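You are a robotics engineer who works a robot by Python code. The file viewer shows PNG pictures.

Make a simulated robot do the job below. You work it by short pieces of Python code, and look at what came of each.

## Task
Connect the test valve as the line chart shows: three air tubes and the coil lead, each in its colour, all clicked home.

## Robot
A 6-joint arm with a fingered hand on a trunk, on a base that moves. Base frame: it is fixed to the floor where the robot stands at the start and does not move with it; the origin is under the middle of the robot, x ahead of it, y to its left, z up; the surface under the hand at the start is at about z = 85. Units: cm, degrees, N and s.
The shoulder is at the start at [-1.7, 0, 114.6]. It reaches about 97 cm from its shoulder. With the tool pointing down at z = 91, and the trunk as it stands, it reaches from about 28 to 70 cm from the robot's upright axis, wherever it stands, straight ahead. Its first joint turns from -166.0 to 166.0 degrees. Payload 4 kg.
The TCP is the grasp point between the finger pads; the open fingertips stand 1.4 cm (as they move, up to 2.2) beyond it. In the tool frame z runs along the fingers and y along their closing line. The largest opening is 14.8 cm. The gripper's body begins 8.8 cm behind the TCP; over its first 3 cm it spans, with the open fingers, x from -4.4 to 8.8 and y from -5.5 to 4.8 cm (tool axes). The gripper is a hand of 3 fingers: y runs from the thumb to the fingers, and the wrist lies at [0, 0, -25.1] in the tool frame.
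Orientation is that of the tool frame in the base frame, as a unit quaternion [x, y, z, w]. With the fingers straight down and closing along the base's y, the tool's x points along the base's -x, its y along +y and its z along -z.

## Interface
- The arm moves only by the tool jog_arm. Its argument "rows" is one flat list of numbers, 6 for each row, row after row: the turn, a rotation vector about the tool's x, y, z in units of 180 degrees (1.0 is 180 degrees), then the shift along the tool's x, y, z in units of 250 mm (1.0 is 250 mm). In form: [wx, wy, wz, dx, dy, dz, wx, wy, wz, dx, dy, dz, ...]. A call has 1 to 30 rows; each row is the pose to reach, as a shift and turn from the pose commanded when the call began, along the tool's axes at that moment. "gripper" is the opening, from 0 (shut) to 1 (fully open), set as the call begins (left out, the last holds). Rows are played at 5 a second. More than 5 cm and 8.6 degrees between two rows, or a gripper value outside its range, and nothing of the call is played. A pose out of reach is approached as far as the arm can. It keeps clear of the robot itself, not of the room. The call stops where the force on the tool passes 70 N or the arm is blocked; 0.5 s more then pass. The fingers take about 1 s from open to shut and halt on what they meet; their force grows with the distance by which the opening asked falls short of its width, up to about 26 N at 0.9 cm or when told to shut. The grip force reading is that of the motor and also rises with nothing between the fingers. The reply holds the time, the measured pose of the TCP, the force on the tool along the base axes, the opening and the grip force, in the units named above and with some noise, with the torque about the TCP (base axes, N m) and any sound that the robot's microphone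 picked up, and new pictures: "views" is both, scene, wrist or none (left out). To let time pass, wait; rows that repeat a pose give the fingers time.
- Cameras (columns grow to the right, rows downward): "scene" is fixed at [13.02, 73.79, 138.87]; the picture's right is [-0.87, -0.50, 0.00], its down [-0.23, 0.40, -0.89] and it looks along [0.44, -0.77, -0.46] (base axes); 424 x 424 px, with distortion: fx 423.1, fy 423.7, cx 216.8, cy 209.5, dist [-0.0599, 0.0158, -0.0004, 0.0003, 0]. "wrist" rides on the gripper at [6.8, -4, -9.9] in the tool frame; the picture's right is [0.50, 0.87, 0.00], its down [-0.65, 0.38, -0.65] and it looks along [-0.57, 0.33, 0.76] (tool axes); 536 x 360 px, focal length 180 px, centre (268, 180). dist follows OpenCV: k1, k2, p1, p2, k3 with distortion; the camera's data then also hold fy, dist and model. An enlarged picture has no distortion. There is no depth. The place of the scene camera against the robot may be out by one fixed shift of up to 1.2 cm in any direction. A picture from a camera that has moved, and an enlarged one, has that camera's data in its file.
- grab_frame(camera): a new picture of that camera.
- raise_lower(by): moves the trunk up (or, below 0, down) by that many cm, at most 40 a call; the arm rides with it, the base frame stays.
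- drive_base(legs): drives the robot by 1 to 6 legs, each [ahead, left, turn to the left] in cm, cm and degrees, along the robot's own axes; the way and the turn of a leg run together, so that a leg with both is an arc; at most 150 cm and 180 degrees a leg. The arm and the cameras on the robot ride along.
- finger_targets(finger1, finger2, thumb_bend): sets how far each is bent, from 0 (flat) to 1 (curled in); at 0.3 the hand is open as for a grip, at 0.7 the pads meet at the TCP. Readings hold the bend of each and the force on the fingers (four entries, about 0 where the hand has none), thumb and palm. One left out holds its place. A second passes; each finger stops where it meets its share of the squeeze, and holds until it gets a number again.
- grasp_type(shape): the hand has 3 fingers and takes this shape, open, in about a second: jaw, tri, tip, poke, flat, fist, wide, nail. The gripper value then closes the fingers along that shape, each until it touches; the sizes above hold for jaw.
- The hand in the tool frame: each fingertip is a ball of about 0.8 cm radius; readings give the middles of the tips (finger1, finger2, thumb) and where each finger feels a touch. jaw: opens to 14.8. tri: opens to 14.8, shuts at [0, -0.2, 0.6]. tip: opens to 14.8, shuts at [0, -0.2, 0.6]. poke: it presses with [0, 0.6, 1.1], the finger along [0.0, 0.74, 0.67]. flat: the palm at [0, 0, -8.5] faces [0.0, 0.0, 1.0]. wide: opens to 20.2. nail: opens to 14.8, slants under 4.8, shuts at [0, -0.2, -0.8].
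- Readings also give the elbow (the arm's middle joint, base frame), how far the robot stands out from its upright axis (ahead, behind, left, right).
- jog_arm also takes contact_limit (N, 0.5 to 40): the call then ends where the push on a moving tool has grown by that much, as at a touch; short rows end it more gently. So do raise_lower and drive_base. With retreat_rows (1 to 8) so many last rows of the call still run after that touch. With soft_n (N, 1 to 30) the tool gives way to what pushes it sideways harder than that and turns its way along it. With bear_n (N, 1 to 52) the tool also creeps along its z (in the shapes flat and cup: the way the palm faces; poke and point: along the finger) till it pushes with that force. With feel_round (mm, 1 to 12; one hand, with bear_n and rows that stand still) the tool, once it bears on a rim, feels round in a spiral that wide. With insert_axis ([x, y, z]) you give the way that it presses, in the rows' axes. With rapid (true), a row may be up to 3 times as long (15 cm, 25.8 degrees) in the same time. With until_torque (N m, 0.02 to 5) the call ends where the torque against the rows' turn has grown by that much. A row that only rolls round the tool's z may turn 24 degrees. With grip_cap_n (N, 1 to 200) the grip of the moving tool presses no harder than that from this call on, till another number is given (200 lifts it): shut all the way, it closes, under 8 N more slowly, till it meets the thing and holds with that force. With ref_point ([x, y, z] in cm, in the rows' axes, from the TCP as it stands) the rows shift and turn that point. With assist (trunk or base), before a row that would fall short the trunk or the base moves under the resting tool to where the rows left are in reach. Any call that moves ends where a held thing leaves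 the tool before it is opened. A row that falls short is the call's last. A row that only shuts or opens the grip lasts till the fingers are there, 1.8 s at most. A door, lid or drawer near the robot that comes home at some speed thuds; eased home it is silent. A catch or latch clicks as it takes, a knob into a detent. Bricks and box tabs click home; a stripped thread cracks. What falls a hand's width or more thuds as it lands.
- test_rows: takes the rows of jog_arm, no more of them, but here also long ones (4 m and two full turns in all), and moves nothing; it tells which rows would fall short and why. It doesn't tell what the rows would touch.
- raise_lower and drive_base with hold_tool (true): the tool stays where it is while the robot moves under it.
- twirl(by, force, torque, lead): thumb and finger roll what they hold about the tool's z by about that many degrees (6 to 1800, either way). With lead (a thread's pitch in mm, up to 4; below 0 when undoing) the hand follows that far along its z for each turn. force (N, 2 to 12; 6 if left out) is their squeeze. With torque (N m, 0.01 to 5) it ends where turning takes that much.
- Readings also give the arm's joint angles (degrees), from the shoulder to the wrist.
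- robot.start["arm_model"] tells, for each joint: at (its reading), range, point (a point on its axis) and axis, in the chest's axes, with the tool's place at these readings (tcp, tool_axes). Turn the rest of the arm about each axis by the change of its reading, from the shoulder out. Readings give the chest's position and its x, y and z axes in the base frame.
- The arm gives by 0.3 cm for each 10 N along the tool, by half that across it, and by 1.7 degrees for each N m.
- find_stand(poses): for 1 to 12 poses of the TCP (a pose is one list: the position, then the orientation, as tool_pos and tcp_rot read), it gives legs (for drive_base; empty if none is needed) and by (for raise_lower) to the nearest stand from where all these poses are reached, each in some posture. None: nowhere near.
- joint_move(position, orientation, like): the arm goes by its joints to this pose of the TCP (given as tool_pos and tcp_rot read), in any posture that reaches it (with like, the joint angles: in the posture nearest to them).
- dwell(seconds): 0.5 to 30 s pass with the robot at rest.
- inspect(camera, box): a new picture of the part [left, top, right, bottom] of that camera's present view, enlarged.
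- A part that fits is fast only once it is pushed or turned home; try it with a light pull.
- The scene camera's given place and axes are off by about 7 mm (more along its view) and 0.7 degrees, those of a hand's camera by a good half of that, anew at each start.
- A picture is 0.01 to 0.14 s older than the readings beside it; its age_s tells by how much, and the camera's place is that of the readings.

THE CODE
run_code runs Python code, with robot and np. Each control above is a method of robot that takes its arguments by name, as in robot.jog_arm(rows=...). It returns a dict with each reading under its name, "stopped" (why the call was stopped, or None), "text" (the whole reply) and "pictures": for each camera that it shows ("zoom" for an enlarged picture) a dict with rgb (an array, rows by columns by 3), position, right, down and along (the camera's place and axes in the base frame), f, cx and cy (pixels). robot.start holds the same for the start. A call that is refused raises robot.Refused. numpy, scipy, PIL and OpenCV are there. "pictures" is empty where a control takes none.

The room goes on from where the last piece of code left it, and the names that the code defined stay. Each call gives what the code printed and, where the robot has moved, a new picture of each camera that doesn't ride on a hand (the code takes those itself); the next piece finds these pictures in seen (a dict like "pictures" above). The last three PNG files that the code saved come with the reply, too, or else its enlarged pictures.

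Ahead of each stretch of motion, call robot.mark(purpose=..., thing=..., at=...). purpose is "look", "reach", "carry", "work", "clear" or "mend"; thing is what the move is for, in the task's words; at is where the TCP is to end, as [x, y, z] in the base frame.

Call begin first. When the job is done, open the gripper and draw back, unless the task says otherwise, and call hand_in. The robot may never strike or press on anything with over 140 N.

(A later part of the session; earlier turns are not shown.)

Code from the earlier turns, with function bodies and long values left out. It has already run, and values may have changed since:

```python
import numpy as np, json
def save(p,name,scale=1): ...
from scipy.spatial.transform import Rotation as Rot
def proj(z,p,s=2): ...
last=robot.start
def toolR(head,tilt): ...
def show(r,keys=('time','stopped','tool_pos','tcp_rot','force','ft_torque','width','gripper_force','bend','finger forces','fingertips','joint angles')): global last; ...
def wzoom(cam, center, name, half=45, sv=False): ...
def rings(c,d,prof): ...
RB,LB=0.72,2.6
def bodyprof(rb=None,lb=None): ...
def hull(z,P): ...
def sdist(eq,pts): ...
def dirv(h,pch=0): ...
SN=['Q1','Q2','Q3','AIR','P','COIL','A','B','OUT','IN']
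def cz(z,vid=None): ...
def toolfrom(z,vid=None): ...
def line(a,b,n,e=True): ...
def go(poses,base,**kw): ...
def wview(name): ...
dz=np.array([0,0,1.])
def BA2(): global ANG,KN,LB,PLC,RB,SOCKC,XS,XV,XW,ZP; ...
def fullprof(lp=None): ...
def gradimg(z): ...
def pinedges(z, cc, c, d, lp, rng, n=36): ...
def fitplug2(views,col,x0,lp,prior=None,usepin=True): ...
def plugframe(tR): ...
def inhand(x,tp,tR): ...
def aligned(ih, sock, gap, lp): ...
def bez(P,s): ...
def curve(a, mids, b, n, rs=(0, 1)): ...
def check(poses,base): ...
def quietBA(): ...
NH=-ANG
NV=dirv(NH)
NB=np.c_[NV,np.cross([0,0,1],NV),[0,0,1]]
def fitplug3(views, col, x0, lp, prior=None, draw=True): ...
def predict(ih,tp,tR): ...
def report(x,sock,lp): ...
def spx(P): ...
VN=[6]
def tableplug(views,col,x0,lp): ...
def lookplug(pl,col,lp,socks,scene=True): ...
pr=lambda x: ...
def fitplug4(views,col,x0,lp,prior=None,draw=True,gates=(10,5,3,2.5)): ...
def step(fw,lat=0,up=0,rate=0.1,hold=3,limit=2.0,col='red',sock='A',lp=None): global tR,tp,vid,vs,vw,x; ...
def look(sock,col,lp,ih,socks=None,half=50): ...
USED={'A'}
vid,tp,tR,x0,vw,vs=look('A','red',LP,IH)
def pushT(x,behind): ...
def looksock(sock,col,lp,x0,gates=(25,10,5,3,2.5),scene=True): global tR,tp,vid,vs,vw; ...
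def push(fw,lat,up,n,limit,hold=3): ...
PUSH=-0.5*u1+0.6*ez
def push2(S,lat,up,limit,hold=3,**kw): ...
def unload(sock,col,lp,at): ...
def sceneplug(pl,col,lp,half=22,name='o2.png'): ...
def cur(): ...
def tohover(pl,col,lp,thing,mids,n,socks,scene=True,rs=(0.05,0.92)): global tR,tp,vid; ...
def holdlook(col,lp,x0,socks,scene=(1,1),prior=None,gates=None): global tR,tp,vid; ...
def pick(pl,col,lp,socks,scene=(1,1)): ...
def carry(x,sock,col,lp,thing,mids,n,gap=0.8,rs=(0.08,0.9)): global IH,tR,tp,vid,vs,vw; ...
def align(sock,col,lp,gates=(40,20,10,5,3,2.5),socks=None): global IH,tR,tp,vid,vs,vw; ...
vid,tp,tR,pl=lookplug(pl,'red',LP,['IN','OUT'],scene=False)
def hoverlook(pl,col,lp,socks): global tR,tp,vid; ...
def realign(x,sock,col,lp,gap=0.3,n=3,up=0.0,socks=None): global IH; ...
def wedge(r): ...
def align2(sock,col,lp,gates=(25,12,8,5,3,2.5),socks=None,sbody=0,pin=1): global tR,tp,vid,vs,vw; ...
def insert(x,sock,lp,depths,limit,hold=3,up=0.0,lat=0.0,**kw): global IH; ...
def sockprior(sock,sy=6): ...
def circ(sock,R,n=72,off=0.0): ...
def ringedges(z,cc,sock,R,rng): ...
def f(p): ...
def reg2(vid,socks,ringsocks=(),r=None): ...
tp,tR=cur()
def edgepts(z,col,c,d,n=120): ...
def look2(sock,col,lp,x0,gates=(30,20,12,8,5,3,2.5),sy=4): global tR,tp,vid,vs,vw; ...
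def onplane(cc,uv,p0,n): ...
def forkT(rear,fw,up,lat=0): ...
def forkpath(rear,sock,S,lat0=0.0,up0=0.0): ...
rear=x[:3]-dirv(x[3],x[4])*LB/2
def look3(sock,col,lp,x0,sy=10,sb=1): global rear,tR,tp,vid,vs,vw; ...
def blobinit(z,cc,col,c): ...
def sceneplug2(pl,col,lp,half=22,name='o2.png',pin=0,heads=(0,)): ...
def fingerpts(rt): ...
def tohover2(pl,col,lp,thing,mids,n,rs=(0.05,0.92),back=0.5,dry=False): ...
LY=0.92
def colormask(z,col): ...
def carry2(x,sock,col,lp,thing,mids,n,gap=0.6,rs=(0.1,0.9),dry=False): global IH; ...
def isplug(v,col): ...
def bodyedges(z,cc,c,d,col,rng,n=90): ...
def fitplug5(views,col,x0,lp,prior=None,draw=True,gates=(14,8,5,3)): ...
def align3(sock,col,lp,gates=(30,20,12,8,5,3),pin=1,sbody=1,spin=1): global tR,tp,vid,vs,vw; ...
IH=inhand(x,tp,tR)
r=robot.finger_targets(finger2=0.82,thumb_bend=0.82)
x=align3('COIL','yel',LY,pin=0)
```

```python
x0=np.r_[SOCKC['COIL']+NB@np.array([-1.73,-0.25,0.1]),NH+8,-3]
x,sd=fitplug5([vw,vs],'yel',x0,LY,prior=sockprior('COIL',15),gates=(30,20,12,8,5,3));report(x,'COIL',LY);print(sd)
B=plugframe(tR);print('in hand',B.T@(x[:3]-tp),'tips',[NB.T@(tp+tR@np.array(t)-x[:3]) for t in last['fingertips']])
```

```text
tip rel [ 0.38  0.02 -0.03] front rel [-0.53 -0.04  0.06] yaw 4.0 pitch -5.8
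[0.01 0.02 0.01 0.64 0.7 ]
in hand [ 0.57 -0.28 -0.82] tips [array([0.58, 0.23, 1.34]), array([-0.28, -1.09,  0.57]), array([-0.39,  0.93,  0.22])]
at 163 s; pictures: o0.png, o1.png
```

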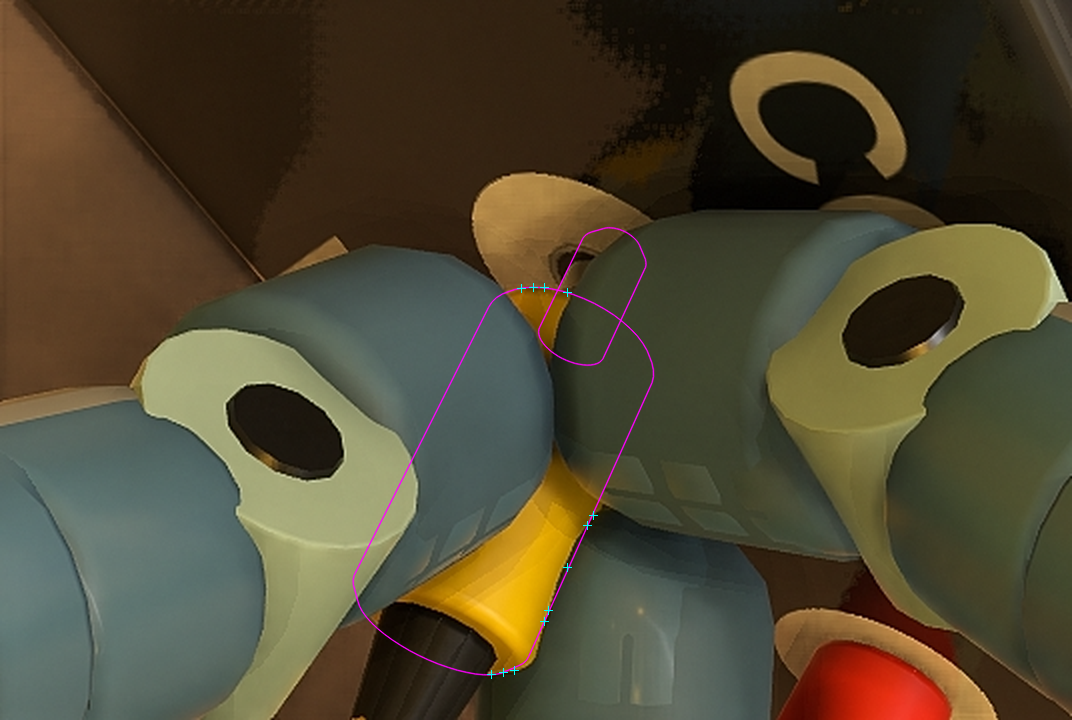

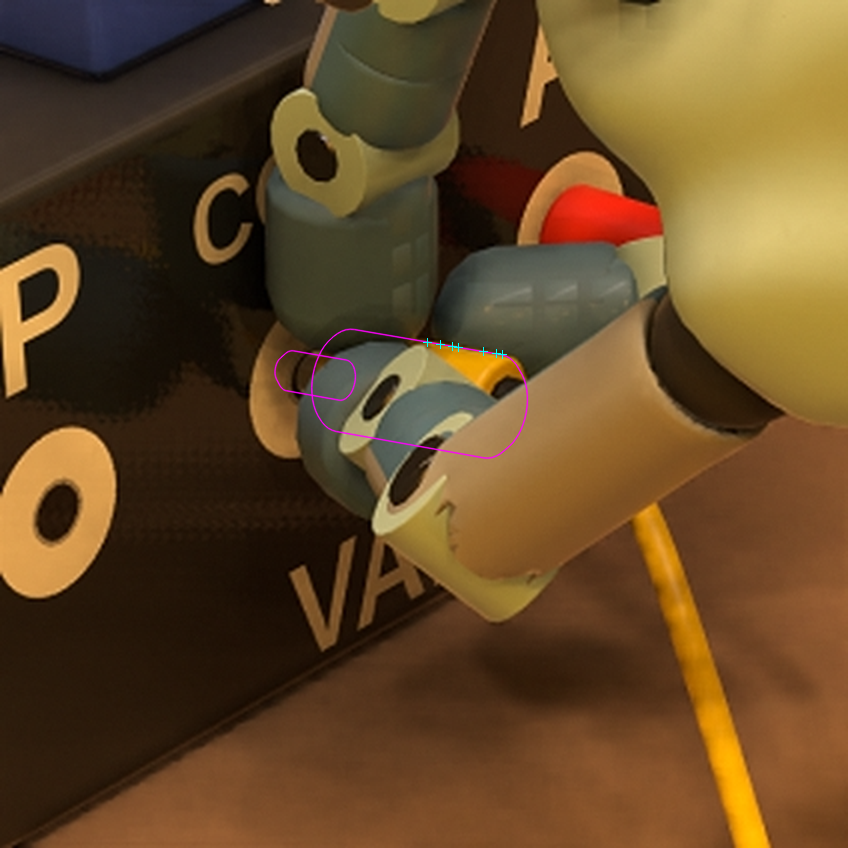

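```python
r=insert(x,'COIL',LY,[0.38,0.4,0.48,0.58,0.68,0.78,0.88,0.98,1.08,1.18],limit=13,hold=2)
def lookin(sock,col,lp,x0,sy=10):
    global vid,tp,tR,vw,vs,rear
    VN[0]+=1;vid='w%d'%VN[0];w=wview(vid);i=SN.index(sock)
    reg2(vid,[s for s in SN[max(0,i-2):i+3] if s not in USED],[sock]);tp,tR=toolfrom(w,vid)
    if len(x0)==2: x0=predict(x0,tp,tR)
    z=wzoom('wrist',proj(cz(w,vid),x0[:3]+NV*0.3,1),vid+'p',half=55);zs=wzoom('scene',spx(SOCKC[sock]-NV*2),vid+'s',half=20)
    vw=(z,cz(z,vid),1,0);vs=(zs,cz(zs),1,0);best=None
    for df in (0,-0.25,0.25):
        xs=np.r_[x0[:3]+NV*df,x0[3:]]
        x,sd=fitplug5([vw,vs],col,xs,lp,prior=sockprior(sock,sy),gates=(30,20,12,8,5,3),draw=False)
        n=0
        for zz,cc,_,_ in (vw,vs):
            q=bodyedges(zz,cc,x[:3],dirv(x[3],x[4]),col,3)
            if len(q): n+=(np.abs(sdist(hull(cc,rings(x[:3],dirv(x[3],x[4]),bodyprof()))[1],q))<1.5).sum()
        if best is None or n>best[0]: best=(n,x)
    x,sd=fitplug5([vw,vs],col,best[1],lp,prior=sockprior(sock,sy),gates=(4,3));report(x,sock,lp)
    rear=x[:3]-dirv(x[3],x[4])*LB/2;B=plugframe(tR)
    print('edges',best[0],'sd',sd,'in hand',B.T@(x[:3]-tp),'tips rel centre',[NB.T@(tp+tR@np.array(t)-x[:3]) for t in last['fingertips']])
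    return x
x=lookin('COIL','yel',LY,IH)
```

```text
{'time': 165.8, 'stopped': 'stopped in row 12: the held thing left the tool; the commanded pose is now the measured one', 'tool_pos': [72.56, -5.28, 90.33], 'tcp_rot': [0.863, 0.13, 0.456, 0.176], 'force': [-5.8, 3.5, 1.2], 'ft_torque': [-0.01, -0.02, 0.05], 'width': 0.01, 'gripper_force': 6.3, 'bend': [0.69, 0.72, 0.7], 'finger forces': [13.0, 0.0, 0.0, 0.1, 0.0, 0.1], 'fingertips': [[0.84, 0.52, 0.57], [-0.17, 0.83, -0.03], [-0.05, -0.41, 0.21]], 'joint angles': [0.7, 50.8, 0.0, 94.2, 20.1, -30.6, 49.1]}
extra {'mean force': [-10.88, 4.31, 4.21], 'touch': [[0.99, 0.4, 0.78], None, None], "joints allow a turn about the tool's z of": [120.0, -220.0], 'stopped in row 12': 'the held thing left the tool; the commanded pose is now the measured one'}
force (socket axes) [-11.26   3.18   4.21] heard None wedge None
view w70 ['P', 'B'] [ 0.11  0.09 -0.03  0.07 -0.04 -0.03] prior [ 0.17  0.15 -0.1   0.14 -0.08  0.02] cost 2.0
with rings [('COIL', 15)] [ 0.12  0.09 -0.03  0.06 -0.04 -0.04] cost 3.1
tip rel [ 0.68  0.03 -0.03] front rel [-0.23 -0.01  0.01] yaw 2.7 pitch -2.6
edges 4 sd [0.05 0.22 0.16 8.64 6.23] in hand [ 0.37 -0.52 -1.08] tips rel centre [array([0.62, 0.41, 1.6 ]), array([-0.35, -0.25,  1.3 ]), array([-0.28,  0.89,  0.74])]
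at 166 s; pictures: scene, o0.png, o1.png
```

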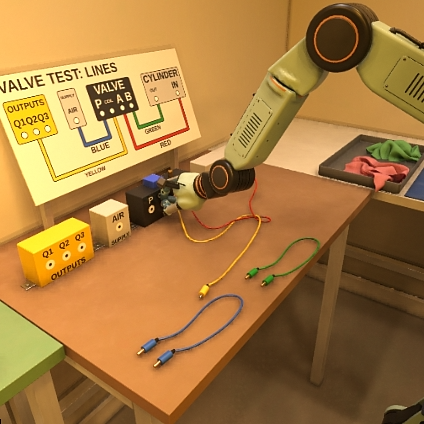

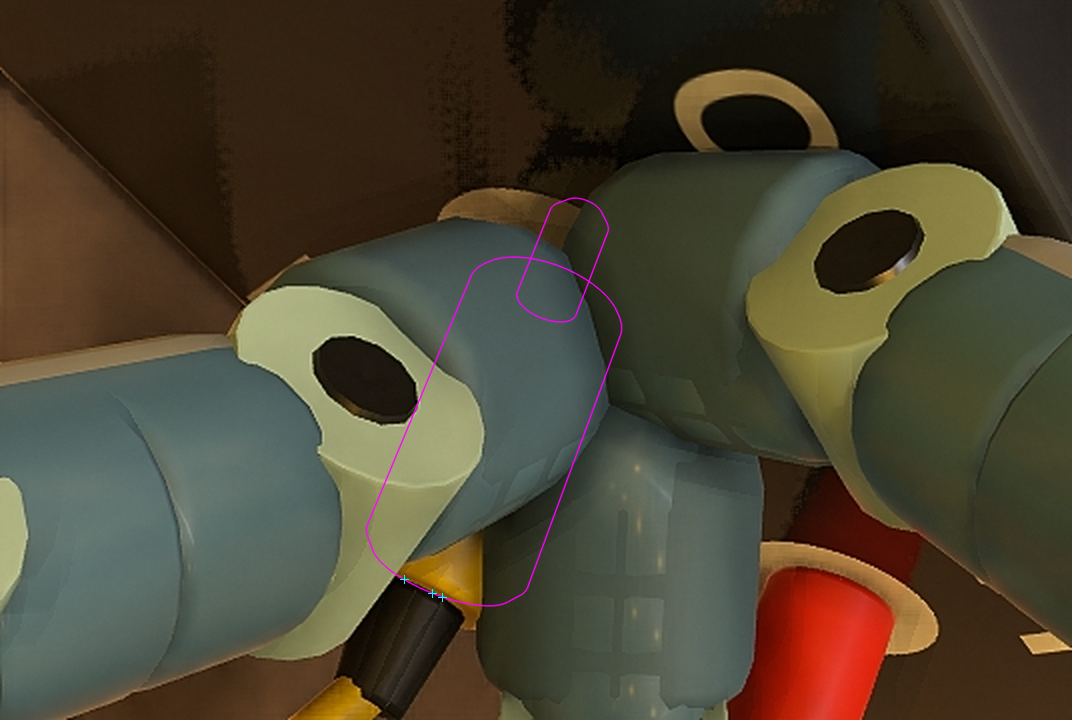

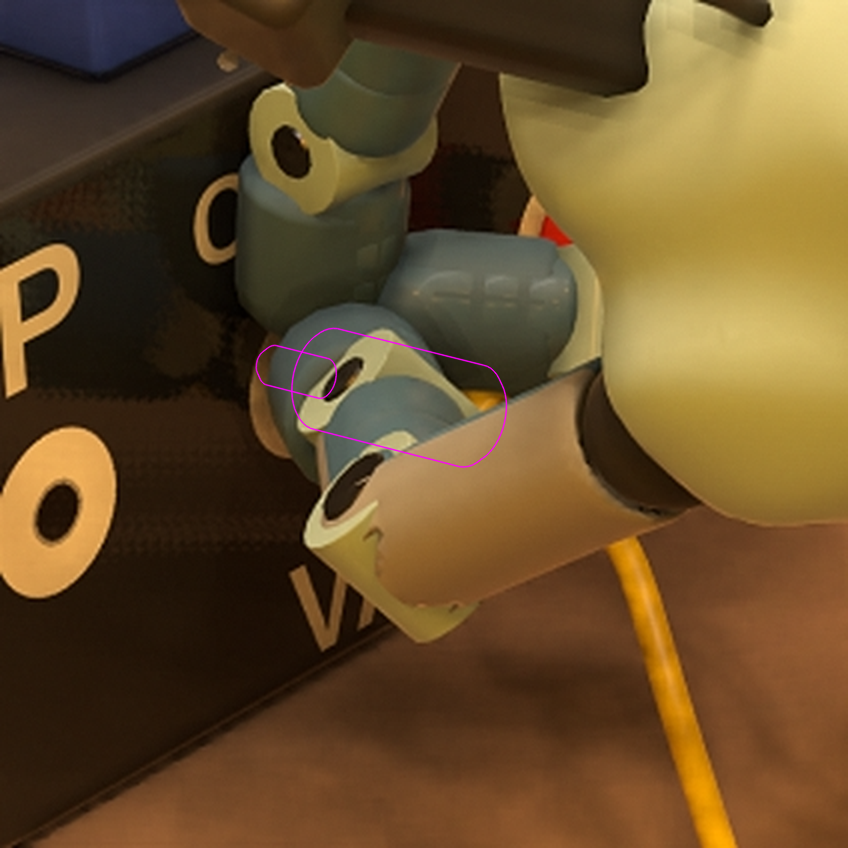

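```python
rear=SOCKC['COIL']-NV*(LB+0.3)
print(NB.T@(tp+tR@PUSH-rear))
T=forkT(rear,-2.1,0.35)
robot.mark(purpose='mend',thing='yellow coil lead in COIL, slipped from the pinch',at=[float(v) for v in T[0]])
P=line((tp,tR),T,6);P=[(p+dz*h,R) for (p,R),h in zip(P,(0.12,0.3,0.35,0.25,0.1,0))]
r=go(P,(tp,tR))
r=robot.finger_targets(finger1=0.678,finger2=0.688,thumb_bend=0.692);show(r)
x=lookin('COIL','yel',LY,np.r_[SOCKC['COIL']-NV*(LB/2+0.3),NH,2])
print('rear rel',NB.T@(rear-SOCKC['COIL']),'pusher',NB.T@(tp+tR@PUSH-rear))
```

```text
[1.15 0.47 0.39]
{'time': 167.5, 'stopped': None, 'tool_pos': [69.53, -5.59, 90.28], 'tcp_rot': [0.868, 0.185, 0.44, 0.139], 'force': [-0.6, -1.0, 0.8], 'ft_torque': [0.0, 0.0, 0.02], 'width': 0.01, 'gripper_force': 0.1, 'bend': [0.67, 0.73, 0.71], 'finger forces': [0.1, 0.1, 0.0, 0.0, 0.0, 0.0], 'fingertips': [[1.04, 0.53, 0.63], [-0.17, 0.83, -0.03], [0.03, -0.24, 0.18]], 'joint angles': [3.9, 47.3, 0.0, 100.5, 2.3, -29.0, 59.7]}
extra {"joints allow a turn about the tool's z of": [110.0, -230.0]}
{'time': 168.4, 'stopped': None, 'tool_pos': [69.55, -5.59, 90.33], 'tcp_rot': [0.868, 0.185, 0.44, 0.14], 'force': [0.0, 0.0, 0.0], 'ft_torque': [-0.01, -0.03, 0.0], 'width': 0.38, 'gripper_force': 0.1, 'bend': [0.67, 0.68, 0.69], 'finger forces': [0.0, 0.0, 0.0, 0.0, 0.0, 0.0], 'fingertips': [[1.18, 0.62, 0.55], [-0.99, 0.63, 0.62], [0.01, -0.88, 0.49]], 'joint angles': [4.0, 47.2, 0.0, 100.5, 2.3, -28.9, 59.7]}
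extra {'mean force': [-0.06, 0.06, 0.8]}
view w71 ['P', 'B'] [-0.01 -0.02  0.03 -0.    0.05 -0.01] prior [ 0.02 -0.04  0.1  -0.06  0.11  0.02] cost 0.8
with rings [('COIL', 55)] [-0.01 -0.01  0.04 -0.    0.06  0.  ] cost 3.6
tip rel [0.45 0.04 0.05] front rel [-0.46  0.06 -0.04] yaw -0.8 pitch 5.6
edges 62 sd [0.01 0.01 0.01 0.36 0.5 ] in hand [ 3.1   0.11 -1.15] tips rel centre [array([-1.89, -0.06,  1.93]), array([-2.9 , -1.15,  0.35]), array([-2.95,  0.66,  0.52])]
rear rel [-2.86  0.09 -0.27] pusher [-1.7  -0.13  0.52]
at 170 s; pictures: scene, o0.png, o1.png
```

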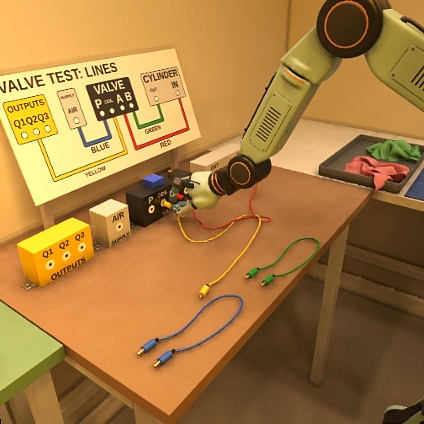

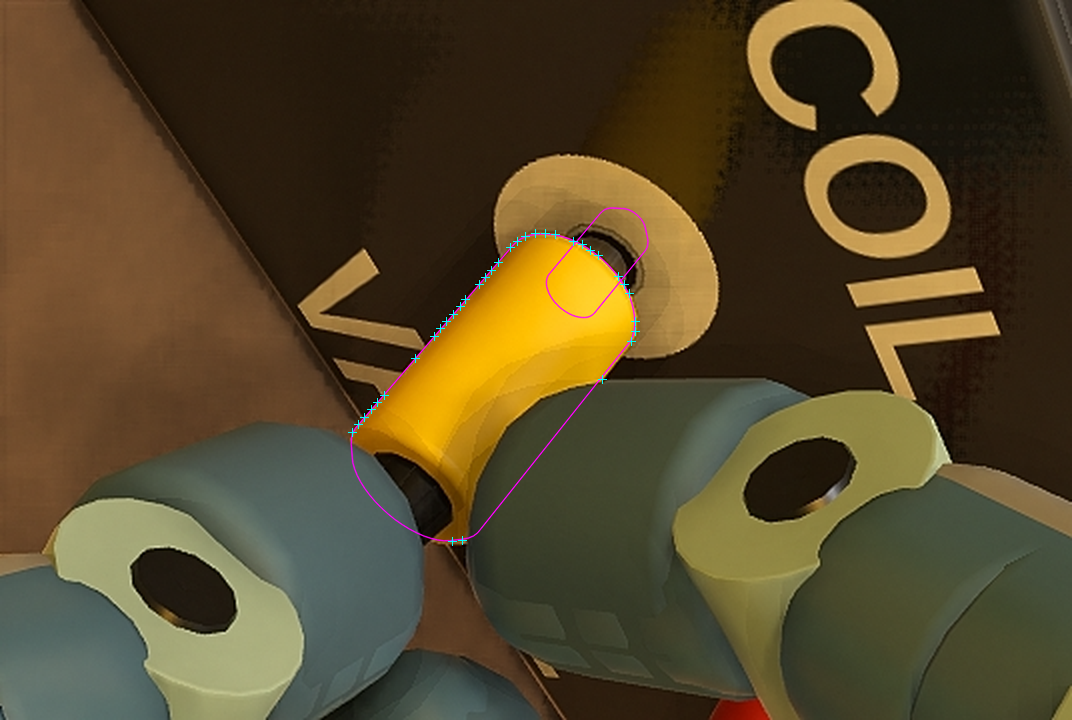

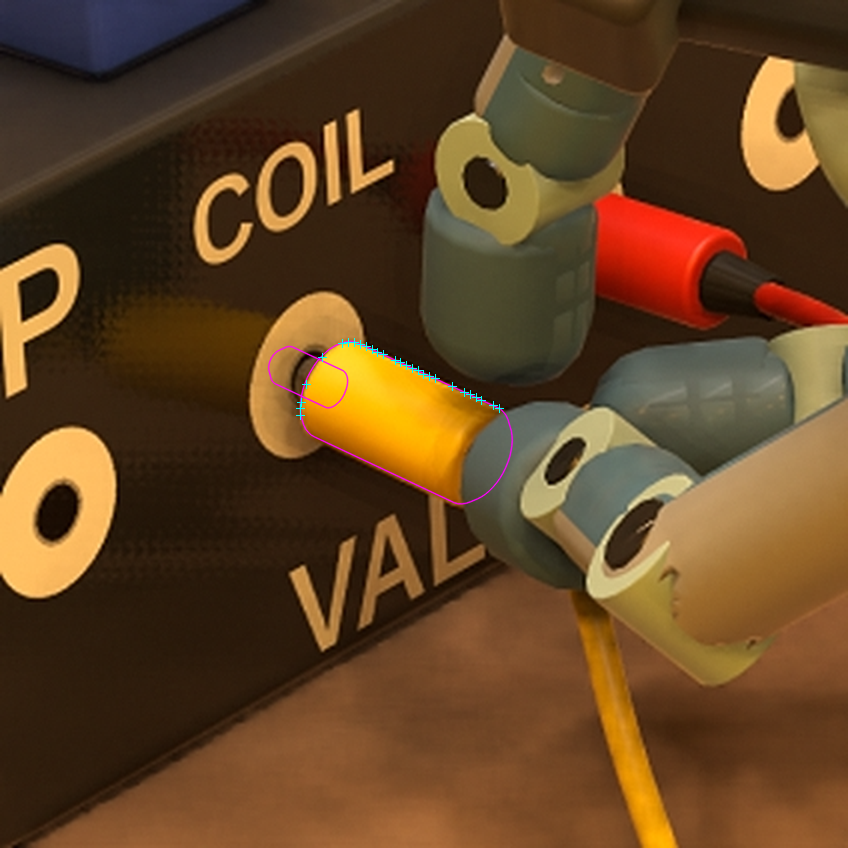

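```python
def forkpush(x,sock,extra=0.8,limit=20,up=0.1,thing=''):
    # relative path from the fork's true middle
    f=[tp+tR@np.array(t) for t in last['fingertips'][1:]];mid=(f[0]+f[1])/2
    rear=x[:3]-dirv(x[3],x[4])*LB/2;m=NB.T@(mid-rear);o=NB.T@(SOCKC[sock]-rear);rem=o[0]-LB+0.07
    end=-0.7+rem+extra;S=[min(m[0],-1.75)]*2+[-1.5,-1.25,-1.03,-0.85,-0.7]+list(np.linspace(-0.7,end,int(np.ceil((end+0.7)/0.13))+1)[1:]);P=[]
    d=NB.T@dirv(x[3],x[4])
    for i,s in enumerate(S):
        t=np.clip((s+1.2)/0.9,0,1);t=t*t*(3-2*t)
        sl=-0.7*d[1:]+np.array([0,0.08])           # the sleeve's end
        q=np.r_[s,sl*(1-t)+(o[1:]+np.array([0,up]))*t]
        if i==0: q=(q+m)/2
        P.append((tp+NB@(q-m),tR))
    print('fork at',m,'left to go',round(rem,2),'rows',len(P))
    robot.mark(purpose='work',thing=thing,at=[float(v) for v in P[-1][0]])
    r=go(P+[P[-1]],(tp,tR),contact_limit=limit);print('force',NB.T@np.array(r.get('mean force',r['force'])),'heard',r.get('heard'))
    return r
r=forkpush(x,'COIL',thing='yellow coil lead into COIL')
x=lookin('COIL','yel',LY,np.r_[SOCKC['COIL']-NV*(LB/2+0.1),NH,0])
```

```text
fork at [-1.73 -0.26  0.55] left to go 0.52 rows 18
{'time': 174.0, 'stopped': None, 'tool_pos': [71.84, -5.62, 90.13], 'tcp_rot': [0.867, 0.184, 0.441, 0.141], 'force': [1.0, 1.5, 4.3], 'ft_torque': [-0.01, -0.03, 0.04], 'width': 0.56, 'gripper_force': 4.1, 'bend': [0.67, 0.68, 0.69], 'finger forces': [0.1, 4.9, 0.0, 0.0, 3.5, 0.0], 'fingertips': [[1.18, 0.62, 0.55], [-0.92, 0.96, 0.56], [0.05, -1.15, 0.56]], 'joint angles': [3.9, 49.4, 0.0, 95.0, 2.8, -25.8, 59.2]}
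extra {'touch': [None, [-0.89, 0.32, 0.86], [-0.43, -0.72, 0.78]], "joints allow a turn about the tool's z of": [110.0, -230.0]}
force [0.84 1.59 4.3 ] heard None
view w72 ['P'] [-0.04  0.04 -0.12 -0.01 -0.01 -0.06] prior [-0.14  0.06 -0.26 -0.03  0.   -0.14] cost 2.5
with rings [('COIL', 28)] [-0.01  0.03 -0.15 -0.01 -0.01 -0.05] cost 3.9
tip rel [0.45 0.05 0.11] front rel [-0.44 -0.01 -0.1 ] yaw 3.9 pitch 13.4
edges 22 sd [0.02 0.02 0.02 0.74 0.96] in hand [ 0.7  -0.22 -1.37] tips rel centre [array([0.51, 0.26, 2.15]), array([-0.43, -1.08,  0.78]), array([-0.55,  1.24,  0.62])]
at 175 s; pictures: scene, o0.png, o1.png
```

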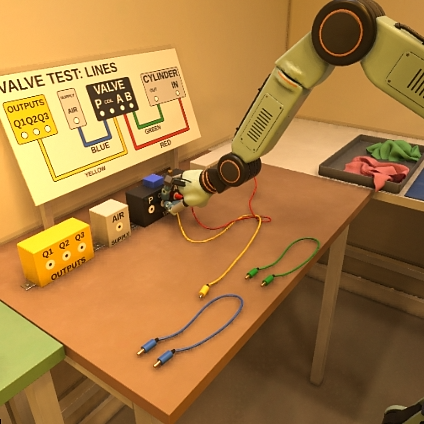

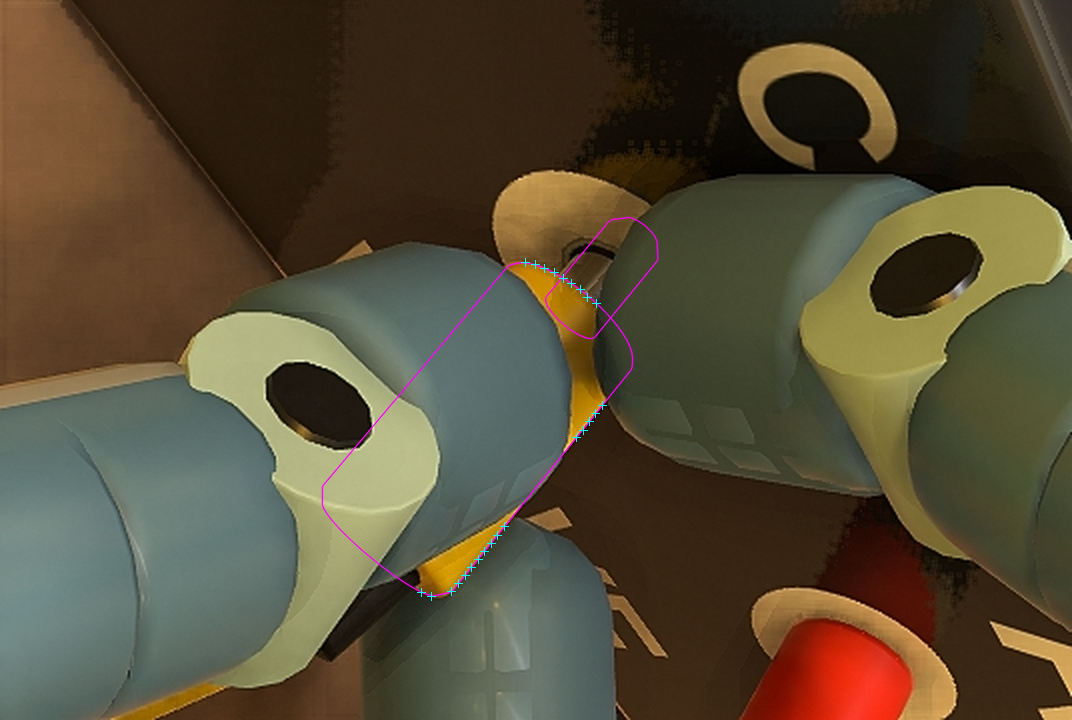

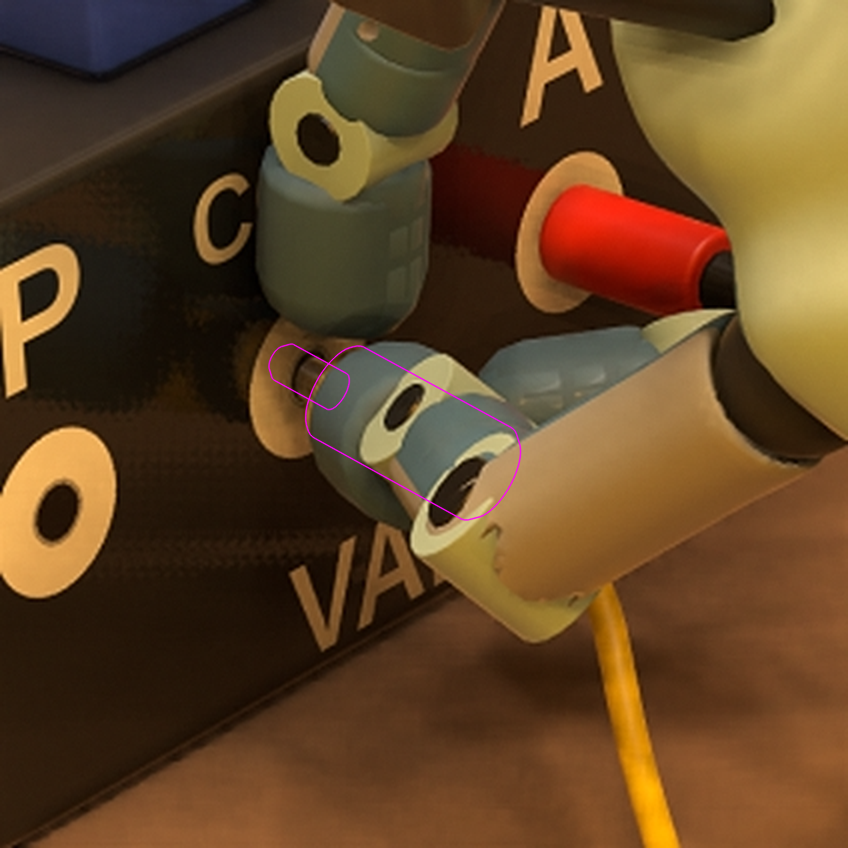

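```python
TP=72.0;RP72=toolR(NH,TP)
POCK=np.array([0,0,0.6])+RP72.T@(NB@np.array([0.58,0,-0.25]))
def pockT(p,fw=0,lat=0,up=0): return p+NB@np.array([fw,lat,up])-RP72@POCK,RP72
send=SOCKC['COIL']+NB@np.array([-0.46-LB-0.8,0.05,-0.35])
T=pockT(send,-0.9,0,0.45);print(NB.T@(T[0]-tp),POCK)
a=(tp,tR);rv=Rot.from_matrix(tR.T@RP72).as_rotvec();D=NB.T@(T[0]-tp)
P=[(tp+NB@np.array([D[0]*f_,D[1]*f_,D[2]*f_+h]),tR@Rot.from_rotvec(rv*g).as_matrix()) for f_,h,g in ((0.02,0.3,0.0),(0.08,0.6,0.05),(0.2,0.8,0.18),(0.38,0.85,0.36),(0.58,0.75,0.56),(0.78,0.5,0.76),(0.93,0.22,0.92),(1,0,1))]
check(P,a)
robot.mark(purpose='mend',thing='yellow coil lead in COIL, not yet clicked',at=[float(v) for v in T[0]])
r=go(P,a)
x=lookin('COIL','yel',LY,np.r_[SOCKC['COIL']-NV*(LB/2+0.46)-dz*0.15,NH,6])
print('rear rel',NB.T@(rear-SOCKC['COIL']))
```

```text
[-3.4  -0.07 -0.45] [-0.05 -0.03  1.23]
joints min [  4.  49.   0.  95.   2. -57.  59.   0.] max [  4.  54.   0. 105.   3. -25.  60.   0.] step [0. 1. 0. 2. 0. 7. 0. 0.]
every row is in reach
fingertips at the last pose, as now bent (base frame): [[69.5, -5.4, 90.6], [68.6, -6.9, 88.1], [68.7, -4.8, 89.1]]
{'time': 175.9, 'stopped': 'stopped in row 5: the held thing left the tool; the commanded pose is now the measured one', 'tool_pos': [70.87, -5.65, 90.7], 'tcp_rot': [0.848, 0.181, 0.474, 0.152], 'force': [0.3, 0.7, 0.3], 'ft_torque': [-0.01, 0.0, -0.01], 'width': 0.52, 'gripper_force': 0.9, 'bend': [0.67, 0.65, 0.69], 'finger forces': [0.0, 0.8, 0.0, 0.0, 0.9, 0.0], 'fingertips': [[1.18, 0.62, 0.55], [-1.92, -0.12, 0.71], [0.03, -0.93, 0.68]], 'joint angles': [3.8, 49.0, 0.0, 99.4, 2.8, -34.4, 59.2]}
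extra {'touch': [None, [-1.5, -0.79, 0.92], [-0.54, -0.9, 1.09]], "joints allow a turn about the tool's z of": [110.0, -230.0], 'stopped in row 5': 'the held thing left the tool; the commanded pose is now the measured one'}
view w73 ['P', 'B'] [ 0.09  0.02 -0.14  0.05  0.03  0.01] prior [ 0.14  0.01 -0.22  0.11  0.08  0.04] cost 1.7
with rings [('COIL', 35)] [ 0.1   0.03 -0.14  0.04  0.05  0.  ] cost 3.9
tip rel [0.46 0.02 0.04] front rel [-0.45  0.02 -0.1 ] yaw -0.4 pitch 8.7
edges 45 sd [0.02 0.02 0.02 1.   1.29] in hand [ 1.66 -0.01 -1.94] tips rel centre [array([-0.66,  0.06,  2.67]), array([-2.07, -0.85, -0.05]), array([-1.44,  0.83,  1.07])]
rear rel [-2.83  0.04 -0.46]
at 176 s; pictures: scene, o0.png, o1.png
```

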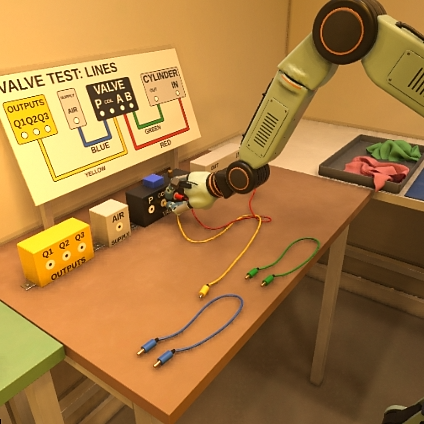

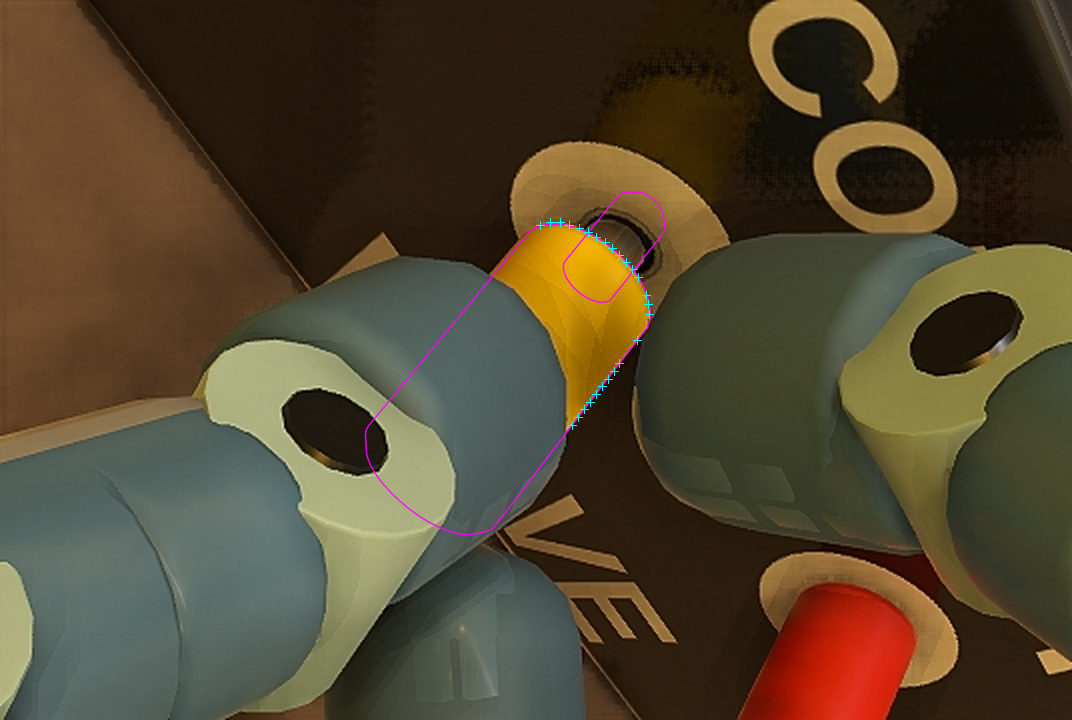

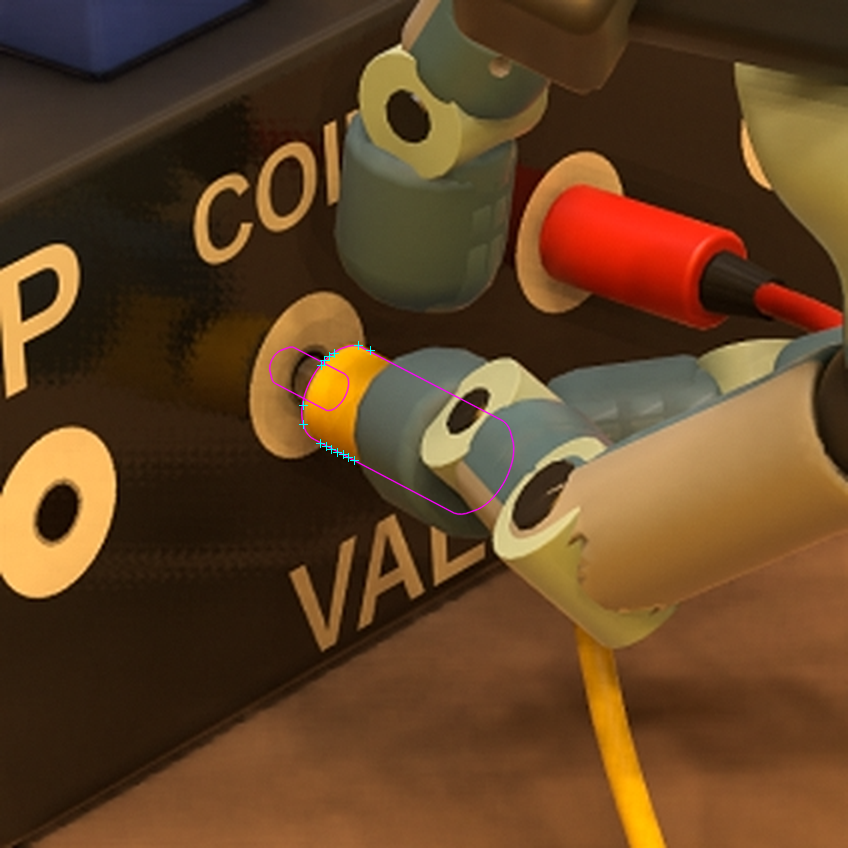

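```python
T=pockT(send,-0.9,0,0.45);P=line((tp,tR),T,5);P=[(p+dz*h,R) for (p,R),h in zip(P,(0.1,0.25,0.25,0.12,0))]
r=go(P,(tp,tR))
x=lookin('COIL','yel',LY,x)
print('rear rel',NB.T@(rear-SOCKC['COIL']))
zs=wzoom('scene',spx(SOCKC['COIL']-NV*8),'t',half=60);save(zs,'s.png',2)
```

```text
{'time': 177.1, 'stopped': 'stopped in row 4: the held thing left the tool; the commanded pose is now the measured one', 'tool_pos': [70.13, -5.56, 90.55], 'tcp_rot': [0.831, 0.176, 0.502, 0.161], 'force': [0.1, -0.2, 1.1], 'ft_torque': [0.0, 0.0, 0.0], 'width': 0.47, 'gripper_force': 0.2, 'bend': [0.67, 0.69, 0.69], 'finger forces': [0.1, 0.1, 0.0, 0.0, 0.0, 0.0], 'fingertips': [[1.17, 0.68, 0.62], [-1.1, -0.13, 0.57], [-0.04, -0.98, 0.62]], 'joint angles': [3.7, 49.9, 0.0, 102.1, 2.4, -41.8, 59.8]}
extra {"joints allow a turn about the tool's z of": [110.0, -230.0], 'stopped in row 4': 'the held thing left the tool; the commanded pose is now the measured one'}
view w74 ['P', 'B'] [ 0.05 -0.04  0.    0.02  0.03 -0.07] prior [ 0.15 -0.07 -0.06  0.    0.08 -0.07] cost 1.4
with rings [('COIL', 43)] [ 0.05 -0.04  0.02  0.03  0.05 -0.06] cost 4.3
tip rel [ 0.38 -0.01  0.04] front rel [-0.53  0.06 -0.06] yaw -4.9 pitch 6.4
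edges 63 sd [0.01 0.01 0.01 0.67 0.78] in hand [ 2.28  0.12 -1.92] tips rel centre [array([-1.39, -0.13,  2.49]), array([-2.48, -0.55,  0.39]), array([-2.22,  0.71,  0.81])]
rear rel [-2.92  0.27 -0.33]
at 177 s; pictures: scene, o0.png, o1.png, s.png
```

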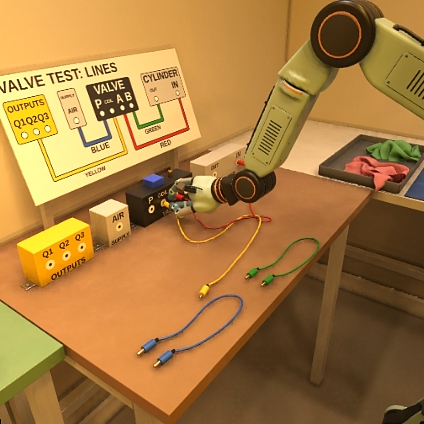

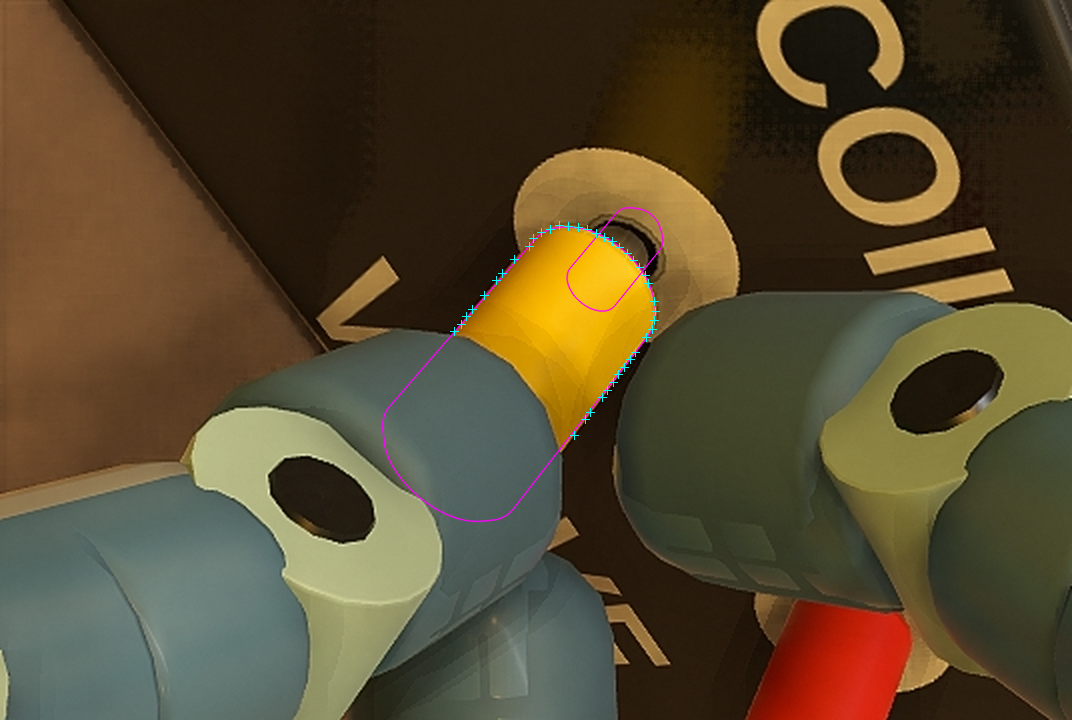

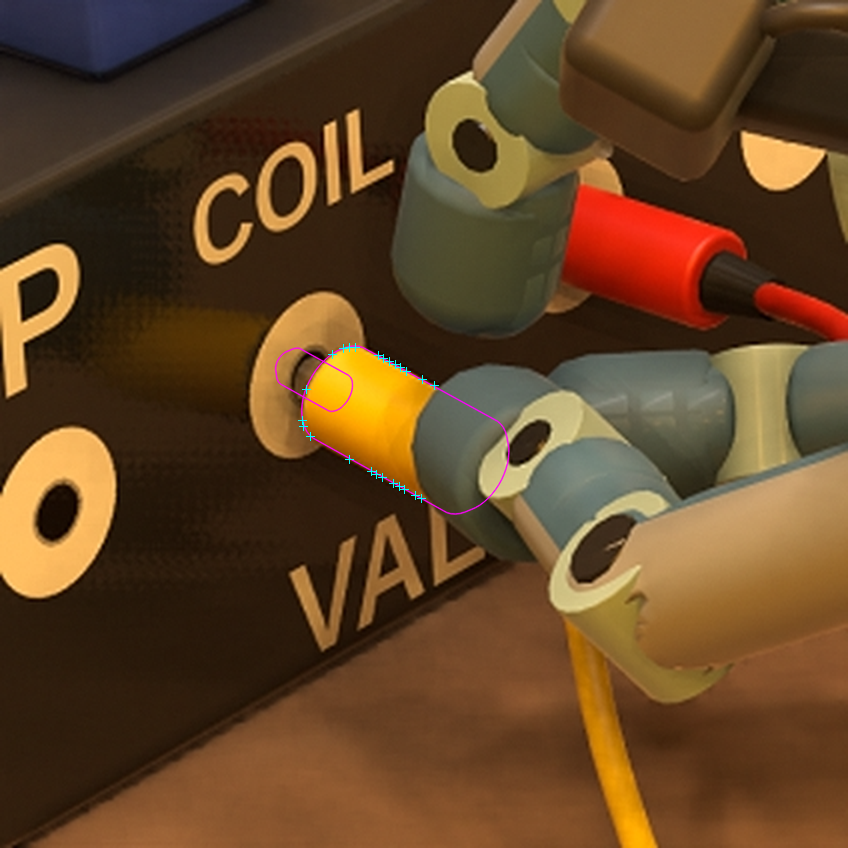

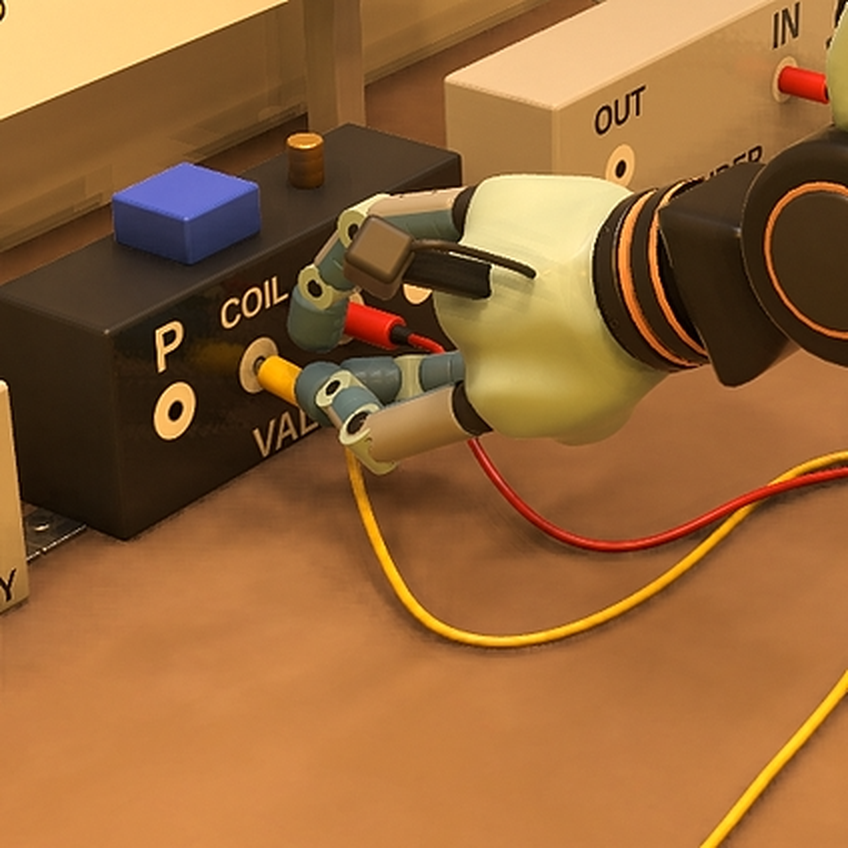

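```python
def sleeveend(x): return x[:3]-dirv(x[3],x[4])*(LB/2+0.8)
send=sleeveend(x);T=pockT(send,-0.75,0,0.05);P=line((tp,tR),T,6);P=[(p+dz*h,R) for (p,R),h in zip(P,(0.05,0.2,0.35,0.35,0.15,0))]
print(NB.T@(T[0]-tp))
r=go(P+[P[-1]],(tp,tR),gripper=0.0)
x=lookin('COIL','yel',LY,x);send=sleeveend(x)
print('sleeve end rel socket',NB.T@(send-SOCKC['COIL']),'pocket rel',NB.T@(tp+tR@POCK-send),'tips rel',[NB.T@(tp+tR@np.array(t)-send) for t in last['fingertips']])
zs=wzoom('scene',spx(SOCKC['COIL']-NV*10),'t',half=60);save(zs,'s.png',2)
```

```text
[-1.34  0.29 -1.29]
{'time': 179.0, 'stopped': None, 'tool_pos': [68.74, -5.05, 89.33], 'tcp_rot': [0.792, 0.169, 0.558, 0.18], 'force': [-0.2, -0.1, 0.0], 'ft_torque': [0.01, -0.01, -0.01], 'width': 0.01, 'gripper_force': 26.2, 'bend': [0.71, 0.7, 0.7], 'finger forces': [0.0, 0.1, 0.1, 0.0, 0.1, 0.1], 'fingertips': [[0.39, 0.54, 0.44], [-0.59, 0.32, 0.71], [-0.05, -0.36, 0.48]], 'joint angles': [3.1, 54.5, 0.0, 104.7, 2.9, -57.2, 59.6]}
extra {"joints allow a turn about the tool's z of": [110.0, -230.0]}
view w75 ['P'] [ 0.01  0.06 -0.22  0.05 -0.05 -0.04] prior [ 0.04  0.06 -0.27  0.1  -0.15 -0.11] cost 2.6
with rings [('COIL', 54)] [ 0.04  0.06 -0.23  0.05 -0.05 -0.03] cost 5.0
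tip rel [0.32 0.04 0.07] front rel [-0.58  0.11 -0.09] yaw -4.2 pitch 9.5
edges 76 sd [0.01 0.01 0.01 0.4  0.48] in hand [ 3.54 -0.2  -1.48] tips rel centre [array([-3.2 , -0.08,  0.84]), array([-3.25, -0.38, -0.16]), array([-3.43,  0.48,  0.04])]
sleeve end rel socket [-3.74  0.34 -0.62] pocket rel [-0.69  0.05  0.29] tips rel [array([-1.23, -0.22,  1.17]), array([-1.28, -0.52,  0.18]), array([-1.46,  0.34,  0.37])]
at 179 s; pictures: scene, o0.png, o1.png, s.png
```

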